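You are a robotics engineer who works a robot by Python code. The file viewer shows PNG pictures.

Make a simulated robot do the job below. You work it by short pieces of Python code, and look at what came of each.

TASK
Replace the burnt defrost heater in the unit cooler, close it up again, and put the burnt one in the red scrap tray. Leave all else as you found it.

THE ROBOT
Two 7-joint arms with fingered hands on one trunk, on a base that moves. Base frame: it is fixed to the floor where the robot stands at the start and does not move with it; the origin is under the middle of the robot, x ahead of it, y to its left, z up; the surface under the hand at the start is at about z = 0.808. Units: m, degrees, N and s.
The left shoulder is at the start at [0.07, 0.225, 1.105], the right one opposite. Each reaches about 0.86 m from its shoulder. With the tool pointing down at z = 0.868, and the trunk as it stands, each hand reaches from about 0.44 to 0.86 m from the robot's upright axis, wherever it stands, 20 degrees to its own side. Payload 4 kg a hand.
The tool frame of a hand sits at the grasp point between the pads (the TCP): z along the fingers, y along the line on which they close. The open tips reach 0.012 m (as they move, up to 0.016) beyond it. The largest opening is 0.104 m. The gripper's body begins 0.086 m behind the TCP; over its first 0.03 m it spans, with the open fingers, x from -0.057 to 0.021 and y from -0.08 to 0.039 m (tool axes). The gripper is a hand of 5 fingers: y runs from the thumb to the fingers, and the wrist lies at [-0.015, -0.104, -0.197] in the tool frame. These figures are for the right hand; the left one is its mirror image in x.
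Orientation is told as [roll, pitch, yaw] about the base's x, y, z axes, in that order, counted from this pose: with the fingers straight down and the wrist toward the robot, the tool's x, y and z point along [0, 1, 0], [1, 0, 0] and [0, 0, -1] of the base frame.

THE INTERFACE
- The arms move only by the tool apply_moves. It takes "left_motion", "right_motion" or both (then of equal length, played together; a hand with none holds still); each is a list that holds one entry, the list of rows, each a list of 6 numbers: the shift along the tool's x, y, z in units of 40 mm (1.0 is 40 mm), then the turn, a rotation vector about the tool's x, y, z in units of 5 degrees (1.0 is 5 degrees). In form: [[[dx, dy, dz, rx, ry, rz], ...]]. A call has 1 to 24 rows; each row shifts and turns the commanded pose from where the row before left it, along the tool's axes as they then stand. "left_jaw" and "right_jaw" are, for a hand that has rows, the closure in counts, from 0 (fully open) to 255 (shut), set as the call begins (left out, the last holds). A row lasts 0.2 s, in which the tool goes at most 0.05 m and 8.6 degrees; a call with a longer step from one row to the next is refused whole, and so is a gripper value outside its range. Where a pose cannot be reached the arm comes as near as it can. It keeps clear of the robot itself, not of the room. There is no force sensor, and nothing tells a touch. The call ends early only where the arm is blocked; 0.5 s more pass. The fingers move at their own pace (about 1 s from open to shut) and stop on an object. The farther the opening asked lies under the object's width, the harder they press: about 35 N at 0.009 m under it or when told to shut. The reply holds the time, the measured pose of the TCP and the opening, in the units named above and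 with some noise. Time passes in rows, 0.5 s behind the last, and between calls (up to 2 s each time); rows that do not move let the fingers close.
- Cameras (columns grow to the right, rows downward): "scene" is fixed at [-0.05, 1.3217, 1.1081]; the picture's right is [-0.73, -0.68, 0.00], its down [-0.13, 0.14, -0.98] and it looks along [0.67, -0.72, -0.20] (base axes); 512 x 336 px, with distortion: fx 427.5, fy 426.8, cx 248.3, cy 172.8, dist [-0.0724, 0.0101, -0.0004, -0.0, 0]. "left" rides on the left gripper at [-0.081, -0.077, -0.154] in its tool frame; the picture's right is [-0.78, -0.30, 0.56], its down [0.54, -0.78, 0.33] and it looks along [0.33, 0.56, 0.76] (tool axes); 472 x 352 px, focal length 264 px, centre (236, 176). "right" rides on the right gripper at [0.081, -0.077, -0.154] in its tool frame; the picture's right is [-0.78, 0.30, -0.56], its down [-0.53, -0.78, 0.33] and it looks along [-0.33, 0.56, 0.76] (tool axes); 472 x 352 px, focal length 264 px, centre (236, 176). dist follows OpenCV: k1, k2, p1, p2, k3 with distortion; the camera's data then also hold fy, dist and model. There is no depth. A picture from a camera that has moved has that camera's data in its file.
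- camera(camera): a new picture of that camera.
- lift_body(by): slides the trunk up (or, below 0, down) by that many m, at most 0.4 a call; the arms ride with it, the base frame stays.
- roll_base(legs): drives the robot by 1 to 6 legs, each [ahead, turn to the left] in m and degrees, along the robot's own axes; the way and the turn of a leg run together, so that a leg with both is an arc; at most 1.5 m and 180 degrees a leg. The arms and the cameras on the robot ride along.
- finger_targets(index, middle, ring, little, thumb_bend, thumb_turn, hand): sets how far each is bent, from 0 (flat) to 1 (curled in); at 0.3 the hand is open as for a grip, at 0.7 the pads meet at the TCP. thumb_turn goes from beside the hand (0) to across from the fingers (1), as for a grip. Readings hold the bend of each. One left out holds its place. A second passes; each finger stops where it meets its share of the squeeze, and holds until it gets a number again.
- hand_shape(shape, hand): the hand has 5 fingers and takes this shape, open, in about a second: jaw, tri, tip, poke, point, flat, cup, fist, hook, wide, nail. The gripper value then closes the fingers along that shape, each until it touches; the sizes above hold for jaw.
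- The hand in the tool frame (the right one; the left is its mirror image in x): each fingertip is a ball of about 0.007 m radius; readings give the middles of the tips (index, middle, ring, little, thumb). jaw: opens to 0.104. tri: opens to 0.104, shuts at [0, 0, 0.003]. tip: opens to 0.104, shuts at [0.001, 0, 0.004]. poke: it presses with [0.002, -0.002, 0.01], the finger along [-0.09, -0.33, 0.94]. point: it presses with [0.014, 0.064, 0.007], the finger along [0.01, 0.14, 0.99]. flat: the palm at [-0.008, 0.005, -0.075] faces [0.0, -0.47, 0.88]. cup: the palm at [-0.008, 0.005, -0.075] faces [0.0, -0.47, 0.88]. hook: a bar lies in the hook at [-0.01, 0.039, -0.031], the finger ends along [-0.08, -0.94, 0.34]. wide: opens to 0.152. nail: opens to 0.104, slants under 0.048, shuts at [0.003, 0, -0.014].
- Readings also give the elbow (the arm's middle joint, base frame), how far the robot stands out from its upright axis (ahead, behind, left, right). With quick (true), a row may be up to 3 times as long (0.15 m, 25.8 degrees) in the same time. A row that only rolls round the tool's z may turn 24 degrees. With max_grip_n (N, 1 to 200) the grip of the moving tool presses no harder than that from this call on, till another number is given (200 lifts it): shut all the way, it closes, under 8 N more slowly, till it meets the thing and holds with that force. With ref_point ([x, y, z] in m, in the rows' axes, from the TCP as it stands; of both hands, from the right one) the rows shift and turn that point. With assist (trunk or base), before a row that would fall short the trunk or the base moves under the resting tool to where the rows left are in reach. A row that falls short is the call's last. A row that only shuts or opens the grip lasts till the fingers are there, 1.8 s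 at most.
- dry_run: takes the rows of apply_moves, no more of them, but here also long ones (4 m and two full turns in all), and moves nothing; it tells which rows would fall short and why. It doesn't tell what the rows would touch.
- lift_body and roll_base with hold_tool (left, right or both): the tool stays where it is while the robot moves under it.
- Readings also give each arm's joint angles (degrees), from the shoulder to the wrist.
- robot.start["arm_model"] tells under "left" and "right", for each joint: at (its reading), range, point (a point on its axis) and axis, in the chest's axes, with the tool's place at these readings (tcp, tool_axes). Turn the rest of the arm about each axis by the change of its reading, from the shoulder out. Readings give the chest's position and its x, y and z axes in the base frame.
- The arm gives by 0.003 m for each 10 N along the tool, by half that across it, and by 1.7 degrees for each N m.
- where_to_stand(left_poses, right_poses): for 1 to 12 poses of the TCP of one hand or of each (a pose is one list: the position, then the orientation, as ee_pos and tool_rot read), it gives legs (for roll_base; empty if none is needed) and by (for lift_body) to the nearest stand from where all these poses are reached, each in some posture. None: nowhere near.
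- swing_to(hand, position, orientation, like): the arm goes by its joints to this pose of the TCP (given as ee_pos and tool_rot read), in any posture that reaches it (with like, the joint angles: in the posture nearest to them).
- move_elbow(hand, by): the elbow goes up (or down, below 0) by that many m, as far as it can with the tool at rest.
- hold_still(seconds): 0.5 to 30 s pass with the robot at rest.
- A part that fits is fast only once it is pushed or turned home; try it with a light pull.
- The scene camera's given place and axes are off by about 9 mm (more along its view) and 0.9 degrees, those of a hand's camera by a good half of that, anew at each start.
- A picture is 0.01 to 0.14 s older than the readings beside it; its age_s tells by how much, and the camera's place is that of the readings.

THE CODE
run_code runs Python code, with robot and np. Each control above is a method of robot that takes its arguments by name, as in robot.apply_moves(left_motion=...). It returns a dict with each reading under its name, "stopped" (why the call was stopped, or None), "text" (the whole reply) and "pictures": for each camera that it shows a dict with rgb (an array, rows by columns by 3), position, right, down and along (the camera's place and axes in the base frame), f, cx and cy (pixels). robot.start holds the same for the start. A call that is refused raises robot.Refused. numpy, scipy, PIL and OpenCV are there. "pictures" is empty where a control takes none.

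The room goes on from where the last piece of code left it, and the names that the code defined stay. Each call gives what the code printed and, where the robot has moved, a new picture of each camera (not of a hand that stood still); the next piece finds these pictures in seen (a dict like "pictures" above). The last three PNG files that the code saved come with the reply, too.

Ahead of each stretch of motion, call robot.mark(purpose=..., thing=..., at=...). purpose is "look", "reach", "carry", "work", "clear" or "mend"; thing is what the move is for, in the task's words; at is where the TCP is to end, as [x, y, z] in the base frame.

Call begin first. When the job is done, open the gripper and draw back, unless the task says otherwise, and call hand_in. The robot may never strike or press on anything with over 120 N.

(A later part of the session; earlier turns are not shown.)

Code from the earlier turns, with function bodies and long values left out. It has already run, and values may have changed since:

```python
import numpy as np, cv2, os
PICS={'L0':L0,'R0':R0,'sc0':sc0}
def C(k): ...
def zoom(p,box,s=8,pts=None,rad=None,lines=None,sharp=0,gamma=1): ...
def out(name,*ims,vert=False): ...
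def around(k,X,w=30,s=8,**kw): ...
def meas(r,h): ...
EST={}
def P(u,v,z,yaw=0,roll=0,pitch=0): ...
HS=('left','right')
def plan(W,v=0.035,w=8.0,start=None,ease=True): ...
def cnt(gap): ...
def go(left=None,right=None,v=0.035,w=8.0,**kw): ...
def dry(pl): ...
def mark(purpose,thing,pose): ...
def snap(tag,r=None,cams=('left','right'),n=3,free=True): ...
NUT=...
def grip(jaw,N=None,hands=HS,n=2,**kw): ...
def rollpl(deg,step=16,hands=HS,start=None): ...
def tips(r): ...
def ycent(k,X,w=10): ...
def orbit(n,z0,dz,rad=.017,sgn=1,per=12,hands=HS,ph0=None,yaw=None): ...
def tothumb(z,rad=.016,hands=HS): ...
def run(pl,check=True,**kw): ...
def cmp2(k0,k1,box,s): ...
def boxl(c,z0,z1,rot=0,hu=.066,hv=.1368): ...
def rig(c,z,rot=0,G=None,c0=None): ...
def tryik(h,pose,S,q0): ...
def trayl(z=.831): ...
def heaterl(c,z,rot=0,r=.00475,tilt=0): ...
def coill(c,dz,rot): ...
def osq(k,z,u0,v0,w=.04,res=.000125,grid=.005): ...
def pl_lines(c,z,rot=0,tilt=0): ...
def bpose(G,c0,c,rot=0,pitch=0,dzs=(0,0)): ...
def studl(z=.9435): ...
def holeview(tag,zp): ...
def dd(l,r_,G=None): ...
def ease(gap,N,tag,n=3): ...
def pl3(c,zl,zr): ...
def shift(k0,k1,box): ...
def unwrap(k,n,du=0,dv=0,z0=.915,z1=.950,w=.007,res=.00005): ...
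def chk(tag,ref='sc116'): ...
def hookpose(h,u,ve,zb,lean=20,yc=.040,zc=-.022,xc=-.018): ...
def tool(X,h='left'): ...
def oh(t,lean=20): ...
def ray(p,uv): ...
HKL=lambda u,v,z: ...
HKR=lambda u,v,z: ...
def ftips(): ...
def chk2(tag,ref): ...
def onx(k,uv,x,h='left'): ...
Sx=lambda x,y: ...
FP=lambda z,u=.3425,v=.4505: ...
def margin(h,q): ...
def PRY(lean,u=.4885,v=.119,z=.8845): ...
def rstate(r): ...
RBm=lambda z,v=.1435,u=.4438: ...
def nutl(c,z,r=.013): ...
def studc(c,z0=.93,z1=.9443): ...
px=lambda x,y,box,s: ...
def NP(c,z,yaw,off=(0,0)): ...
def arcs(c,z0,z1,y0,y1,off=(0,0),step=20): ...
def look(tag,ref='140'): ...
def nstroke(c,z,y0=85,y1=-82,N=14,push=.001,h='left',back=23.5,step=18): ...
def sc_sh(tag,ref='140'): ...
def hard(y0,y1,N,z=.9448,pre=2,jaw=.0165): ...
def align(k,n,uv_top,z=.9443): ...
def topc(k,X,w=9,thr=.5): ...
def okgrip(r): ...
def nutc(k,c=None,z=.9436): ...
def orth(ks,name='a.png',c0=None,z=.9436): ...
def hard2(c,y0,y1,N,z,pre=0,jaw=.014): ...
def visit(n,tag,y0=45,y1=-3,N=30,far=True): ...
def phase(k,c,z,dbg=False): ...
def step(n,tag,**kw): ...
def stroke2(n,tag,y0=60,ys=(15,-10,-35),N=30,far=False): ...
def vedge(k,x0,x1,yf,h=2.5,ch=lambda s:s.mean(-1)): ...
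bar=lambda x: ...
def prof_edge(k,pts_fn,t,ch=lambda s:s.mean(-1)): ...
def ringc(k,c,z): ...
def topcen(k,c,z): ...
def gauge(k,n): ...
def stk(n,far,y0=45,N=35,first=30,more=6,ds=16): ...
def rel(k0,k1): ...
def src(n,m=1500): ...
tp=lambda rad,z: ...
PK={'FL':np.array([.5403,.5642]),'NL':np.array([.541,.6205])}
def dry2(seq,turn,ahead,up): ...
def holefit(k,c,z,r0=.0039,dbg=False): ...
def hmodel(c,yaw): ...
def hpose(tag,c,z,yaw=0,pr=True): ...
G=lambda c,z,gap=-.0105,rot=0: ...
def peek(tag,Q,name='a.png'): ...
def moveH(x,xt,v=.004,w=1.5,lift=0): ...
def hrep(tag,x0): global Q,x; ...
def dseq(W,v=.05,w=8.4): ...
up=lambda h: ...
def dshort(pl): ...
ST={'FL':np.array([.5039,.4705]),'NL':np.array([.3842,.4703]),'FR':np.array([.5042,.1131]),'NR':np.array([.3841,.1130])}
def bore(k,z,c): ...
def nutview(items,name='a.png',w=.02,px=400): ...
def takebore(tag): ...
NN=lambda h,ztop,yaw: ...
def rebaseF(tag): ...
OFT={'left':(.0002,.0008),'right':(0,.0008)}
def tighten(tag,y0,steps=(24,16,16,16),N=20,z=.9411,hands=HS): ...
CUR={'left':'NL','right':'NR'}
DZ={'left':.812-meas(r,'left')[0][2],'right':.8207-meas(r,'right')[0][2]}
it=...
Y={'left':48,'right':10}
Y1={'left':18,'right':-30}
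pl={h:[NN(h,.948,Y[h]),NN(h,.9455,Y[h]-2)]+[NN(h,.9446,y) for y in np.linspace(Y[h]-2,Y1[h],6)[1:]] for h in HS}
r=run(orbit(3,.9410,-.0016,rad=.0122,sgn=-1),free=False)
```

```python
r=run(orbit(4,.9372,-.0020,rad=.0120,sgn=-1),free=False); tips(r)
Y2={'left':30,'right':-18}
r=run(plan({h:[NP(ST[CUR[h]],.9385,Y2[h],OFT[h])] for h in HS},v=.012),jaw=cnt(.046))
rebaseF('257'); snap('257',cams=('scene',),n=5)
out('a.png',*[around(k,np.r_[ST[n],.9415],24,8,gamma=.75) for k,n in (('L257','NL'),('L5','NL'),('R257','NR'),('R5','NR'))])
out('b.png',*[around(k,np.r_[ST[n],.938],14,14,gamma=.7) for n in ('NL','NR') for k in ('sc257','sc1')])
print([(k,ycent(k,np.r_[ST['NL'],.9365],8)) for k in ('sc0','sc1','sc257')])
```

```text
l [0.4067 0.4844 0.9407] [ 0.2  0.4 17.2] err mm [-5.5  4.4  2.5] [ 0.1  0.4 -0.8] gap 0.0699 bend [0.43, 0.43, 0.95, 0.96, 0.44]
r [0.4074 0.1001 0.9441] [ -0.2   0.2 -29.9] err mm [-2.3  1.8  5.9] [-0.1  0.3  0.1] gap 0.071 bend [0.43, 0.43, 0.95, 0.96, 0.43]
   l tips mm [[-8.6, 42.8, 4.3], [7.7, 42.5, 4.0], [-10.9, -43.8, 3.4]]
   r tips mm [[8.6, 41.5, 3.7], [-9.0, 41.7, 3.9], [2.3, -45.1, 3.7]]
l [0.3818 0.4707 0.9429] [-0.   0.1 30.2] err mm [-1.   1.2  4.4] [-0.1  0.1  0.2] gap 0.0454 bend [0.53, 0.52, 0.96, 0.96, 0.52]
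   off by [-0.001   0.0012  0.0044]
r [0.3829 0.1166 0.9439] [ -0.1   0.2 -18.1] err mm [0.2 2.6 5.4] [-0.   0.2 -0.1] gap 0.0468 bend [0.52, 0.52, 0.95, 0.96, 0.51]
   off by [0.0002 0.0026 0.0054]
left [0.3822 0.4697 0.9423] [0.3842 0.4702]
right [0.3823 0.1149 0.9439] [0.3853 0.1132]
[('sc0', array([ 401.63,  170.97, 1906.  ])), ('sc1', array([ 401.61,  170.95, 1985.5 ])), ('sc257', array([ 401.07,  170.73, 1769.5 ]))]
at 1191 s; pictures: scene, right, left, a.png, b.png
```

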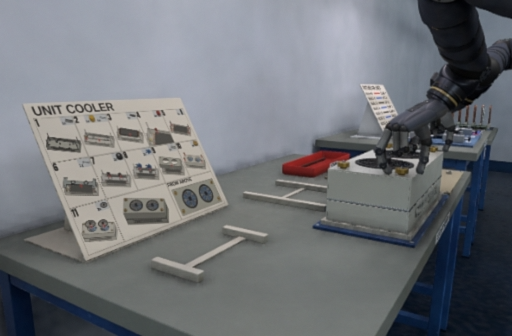

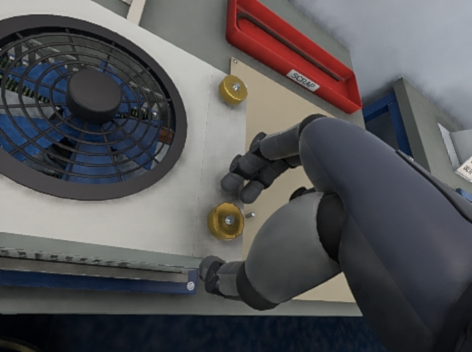

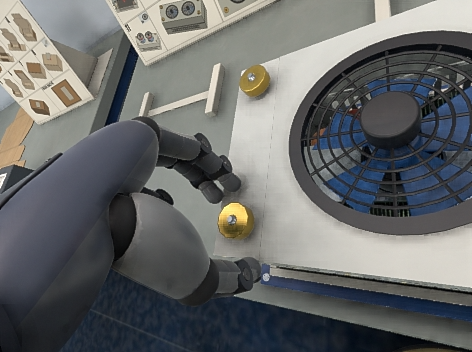

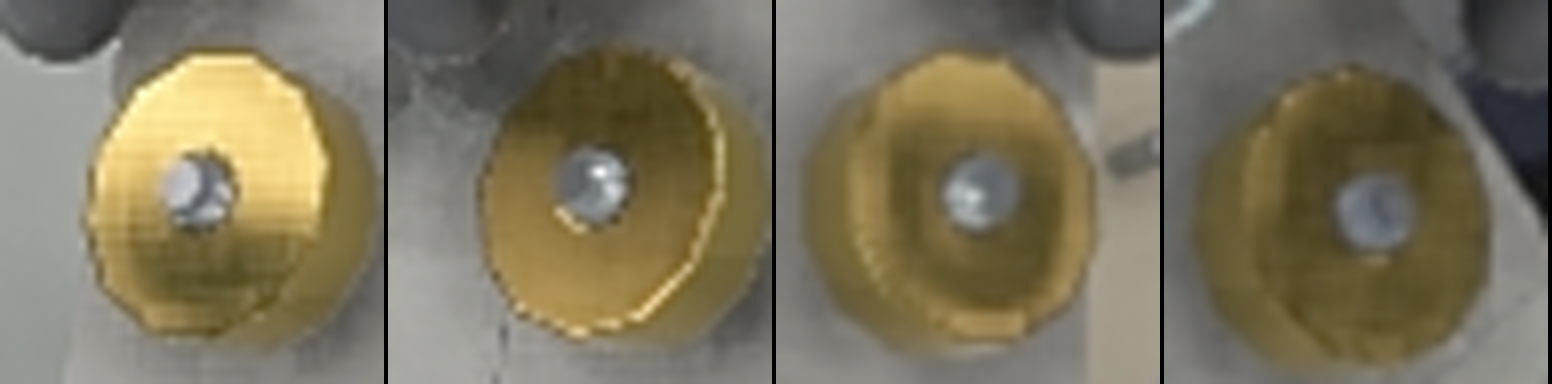

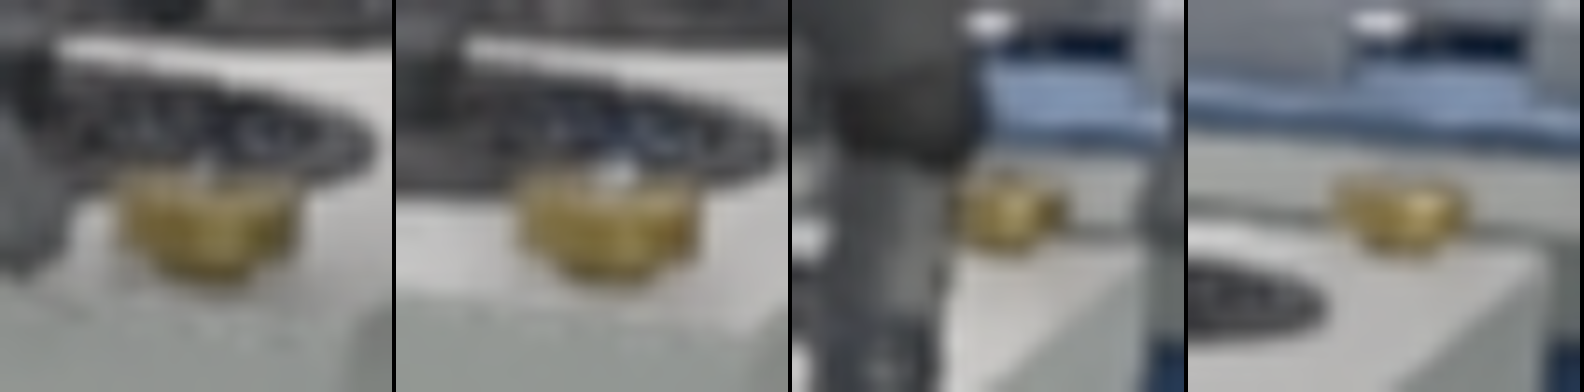

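```python
ST['NL']=np.array([.3841,.4702]); ST['NR']=np.array([.3849,.1133])
mark('work','near thumb nuts: tighten',P(*ST['NR'],.941,-110))
r=run({h:[NP(ST[CUR[h]],.9411,Y2[h],OFT[h])] for h in HS},check=False,quiet=True)
y=tighten('257',Y2,steps=(22,16,16,16,16,16,16),N=22)
out('a.png',*[around(k,np.r_[ST[n],.9415],24,8,gamma=.75) for k,n in (('L257e','NL'),('L5','NL'),('R257e','NR'),('R5','NR'))])
```

```text
22 l +4 (cum 4) th-1 err[-0.5  0.1 -0.5] r +24 (cum 24) th-0 err[ 0.1  0.1 -2. ]
38 l +23 (cum 27) th-0 err[-1.4 -0.5  0.4] r +10 (cum 34) th-1 err[-1.9 -2.1  1.5]
54 l +14 (cum 41) th1 err[ 0.4 -0.   3.2] r +14 (cum 48) th-1 err[-0.3  0.4  0.2]
70 l +11 (cum 52) th-1 err[ 1.2 -0.7  0.8] r +10 (cum 58) th-1 err[-0.3 -0.1  0.2]
86 l +17 (cum 69) th-1 err[ 1.5 -0.1  1.5] r +25 (cum 83) th1 err[-0.3 -0.1  0.9]
102 l +-3 (cum 66) th0 err[ 0.9 -0.5  1.5] r +4 (cum 87) th-0 err[-0.9 -0.9  0.5]
118 l +2 (cum 68) th1 err[-0.4  0.1 -0.2] r +14 (cum 101) th-0 err[-1.5 -0.6  0.5]
after [('left', np.float64(22.8), np.float64(24.8), -88), ('right', np.float64(20.6), np.float64(21.4), -136)]
at 1204 s; pictures: scene, right, left, a.png
```

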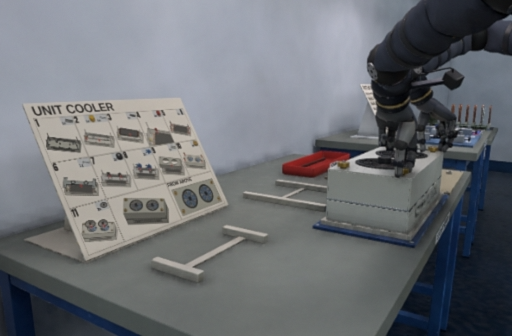

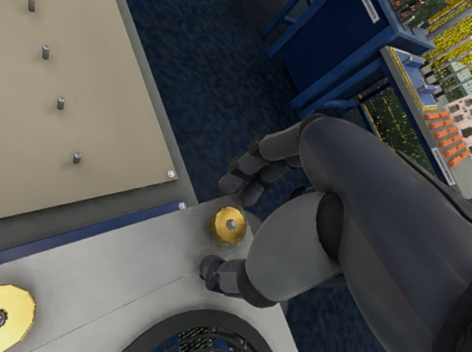

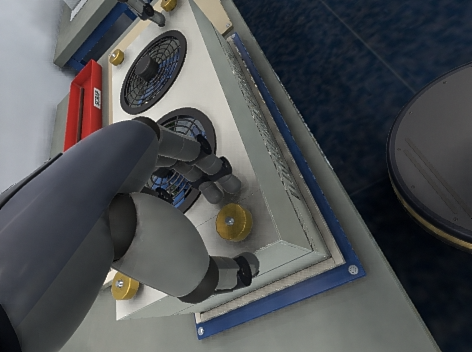

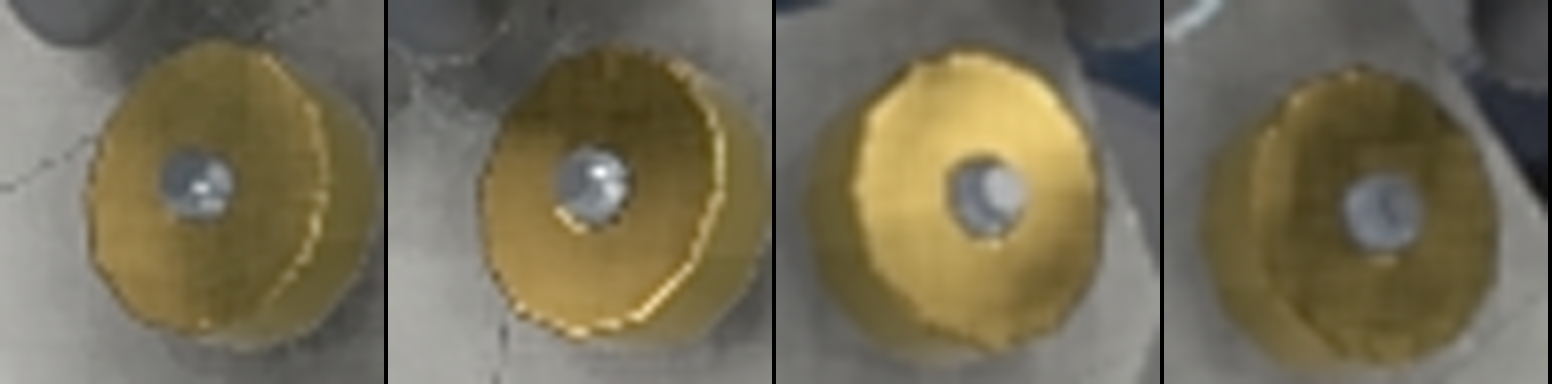

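```python
mark('work','near thumb nuts: tighten',P(*ST['NR'],.941,-120))
r=run(rollpl(141,23.5,('right',)),check=True,quiet=True)
rebaseF('258')
y={'left':-88,'right':5}
y=tighten('258',y,steps=(16,16,16,16,16,16,16,16,16),N=24)
```

```text
left [0.3837 0.4708 0.9414] [0.3841 0.4694]
right [0.3848 0.1116 0.9401] [0.3849 0.1132]
16 l +-1 (cum -1) th-3 err[1.4 1.  0.4] r +6 (cum 6) th-1 err[ 0.2  1.4 -2.1]
32 l +9 (cum 8) th-3 err[-0.2  1.1  0.1] r +15 (cum 21) th-1 err[ 0.9  1.7 -1.3]
48 l +14 (cum 22) th-2 err[-0.3  1.2 -0. ] r +14 (cum 35) th-1 err[ 0.9  1.6 -1.4]
64 l +3 (cum 25) th-2 err[ 1.2  2.3 -2. ] r +1 (cum 36) th-2 err[-0.9  1.1 -0.5]
80 l +5 (cum 30) th-0 err[ 0.9 -0.7  0.1] r +-2 (cum 35) th0 err[-0.1  0.6 -0.6]
after [('left', np.float64(23.3), np.float64(23.0), -168), ('right', np.float64(1.0), np.float64(26.3), -75)]
at 1212 s; pictures: scene, right, left
```

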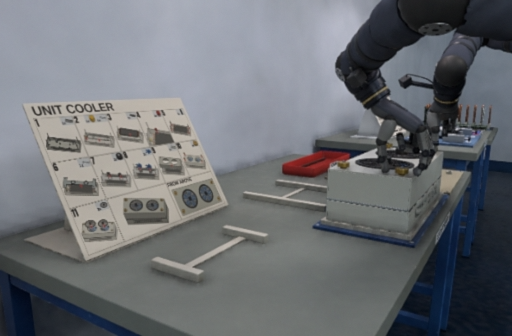

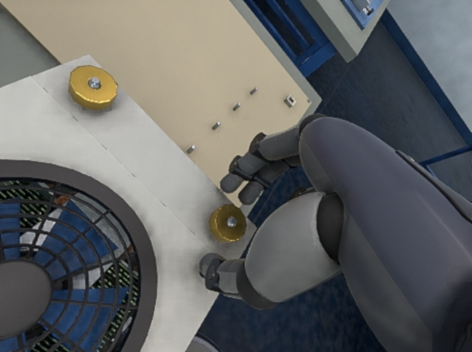

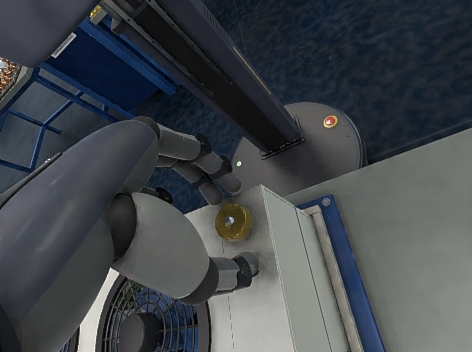

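```python
mark('clear','unit cooler',P(.36,.02,1.06,-10))
e={h:EST[h] for h in HS}
W={'left':[(e['left'][0]+[0,0,.03],e['left'][1]),P(.375,.53,1.03,-90),P(.37,.57,1.06,-10)],'right':[(e['right'][0]+[0,0,.03],e['right'][1]),P(.375,.06,1.03,-45),P(.37,.02,1.06,-10)]}
pl=plan(W,v=[.012,.03,.03],w=8.4); dry(pl)
r=run({h:pl[h][:4] for h in HS},quiet=True); r=run({h:pl[h][4:] for h in HS},jaw=0)
snap(259,cams=('left','right','scene'),n=6)
out('a.png',zoom(C('sc259'),(130,120,490,336),4,gamma=.8),zoom(C('sc0'),(130,120,490,336),4,gamma=.8),vert=True)
out('b.png',zoom(C('L259'),(0,0,472,352),2,gamma=.9),zoom(C('R259'),(0,0,472,352),2,gamma=.9))
for nm,b in (('nutFL',(334,154,350,168)),('nutNL',(393,164,411,178)),('cornerNL',(404,175,420,188)),('nutNR',(429,142,441,152)),('cornerNR',(436,150,449,160)),('nutFR',(383,139,396,149)),('tray',(280,150,330,180)),('poster',(60,120,200,240))):
    try: print(nm,shift('sc0','sc259',b))
    except Exception: print(nm,'x')
```

```text
every row is in reach
l [0.3699 0.569  1.0611] [ 0.2 -0.4 -9.9] err mm [-0.1 -1.   1.1] [ 0.1 -0.4  0.1] gap 0.102 bend [0.3, 0.3, 0.95, 0.96, 0.32]
r [0.3702 0.0204 1.0596] [ -0.2   0.1 -10.1] err mm [ 0.2  0.4 -0.4] [-0.2  0.1 -0.1] gap 0.0971 bend [0.32, 0.31, 0.95, 0.96, 0.34]
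nutFL (0.971, array([-0.26, -0.04]))
nutNL (0.983, array([-0.35, -0.21]))
cornerNL (0.96, array([-0.69, -0.2 ]))
nutNR (0.956, array([-0.31, -0.09]))
cornerNR (0.973, array([ 0.24, -0.26]))
nutFR (0.978, array([-0.18,  0.01]))
tray (0.933, array([0.69, 0.  ]))
poster (0.999, array([-0., -0.]))
at 1218 s; pictures: scene, right, left, a.png, b.png
```

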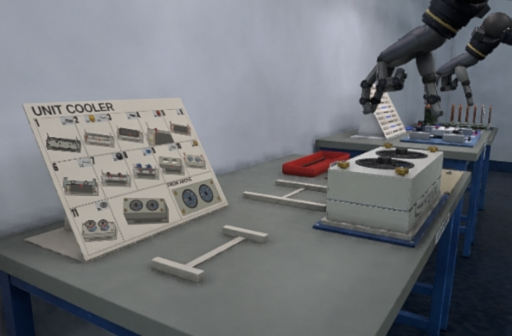

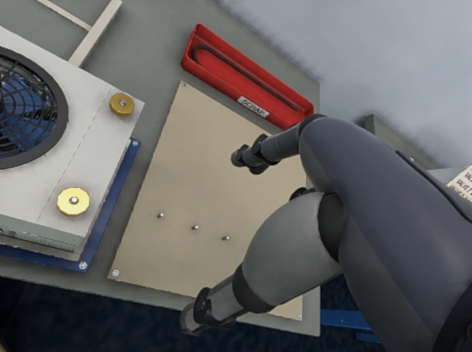

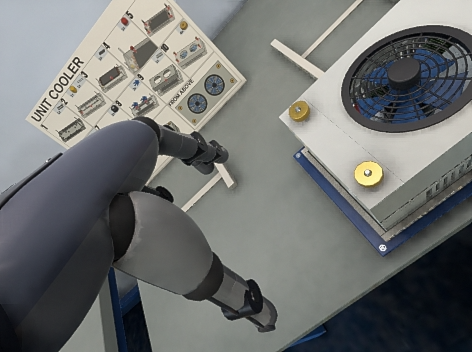

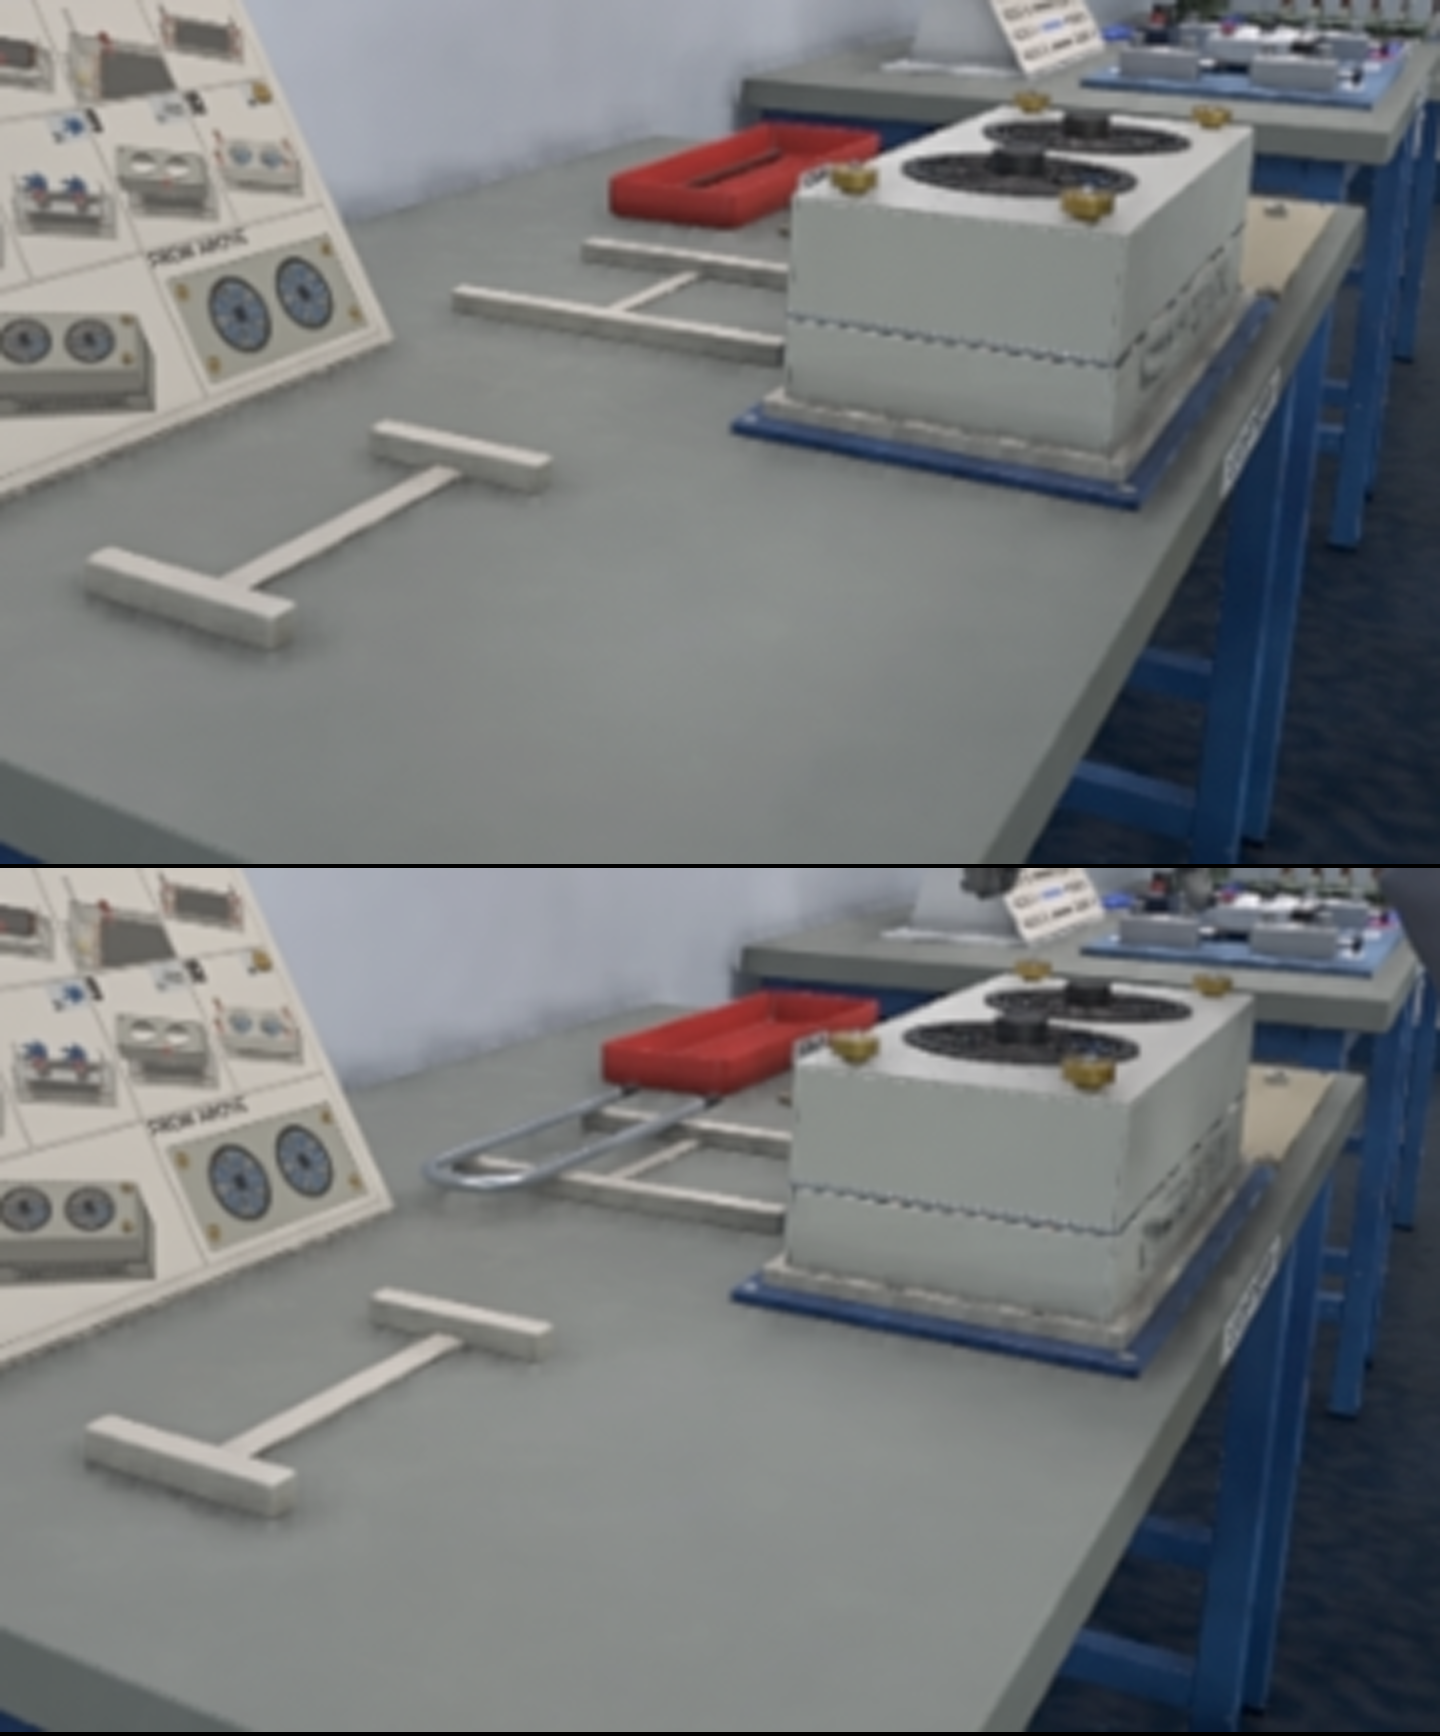

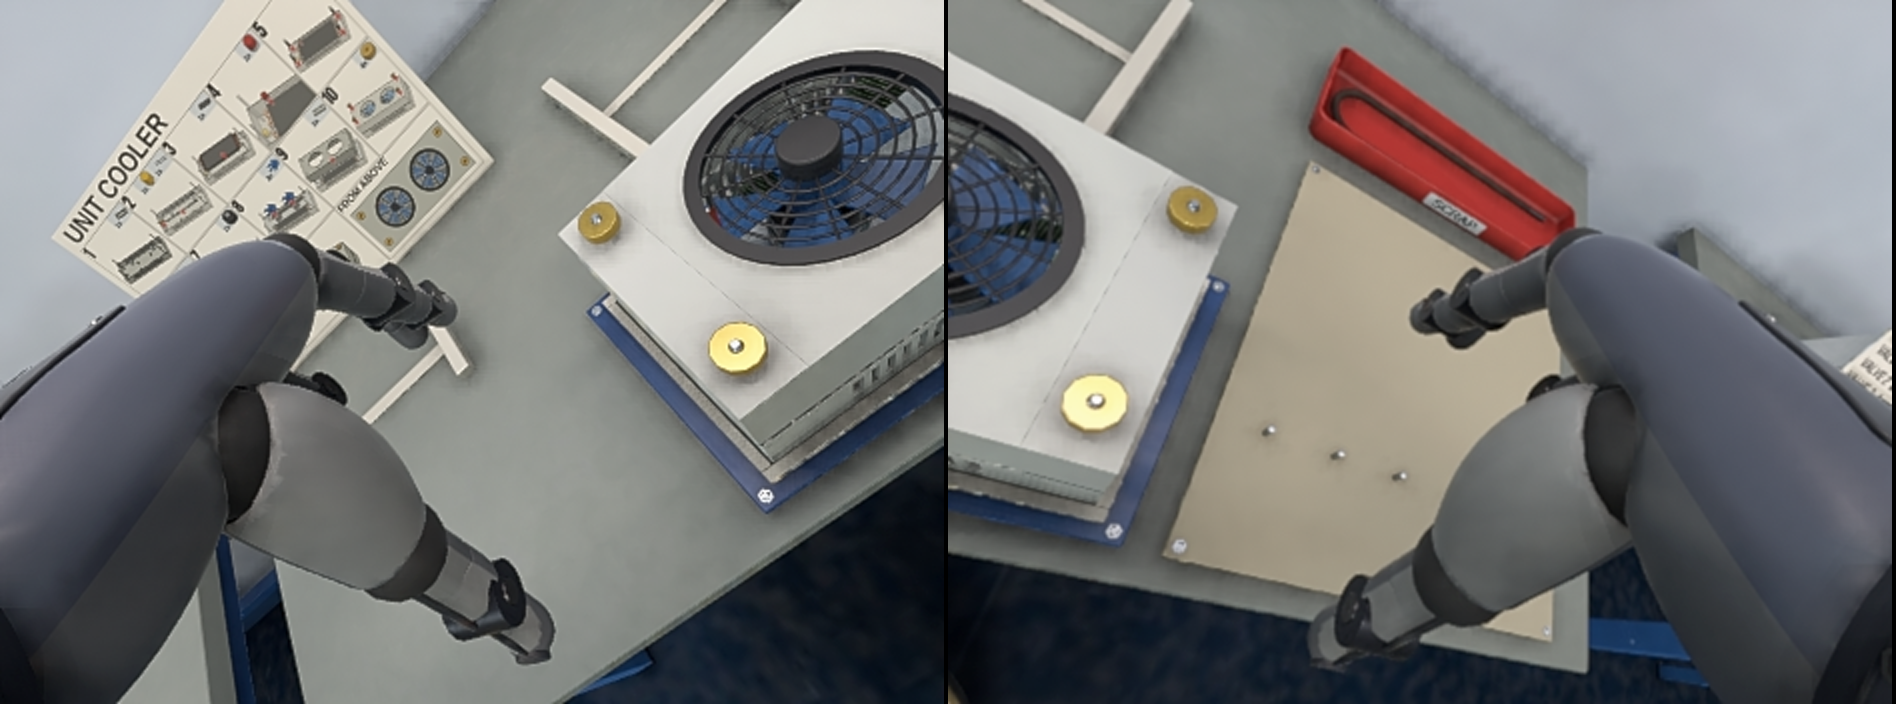

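Request:
hand_in()

```text
Handed in.
```

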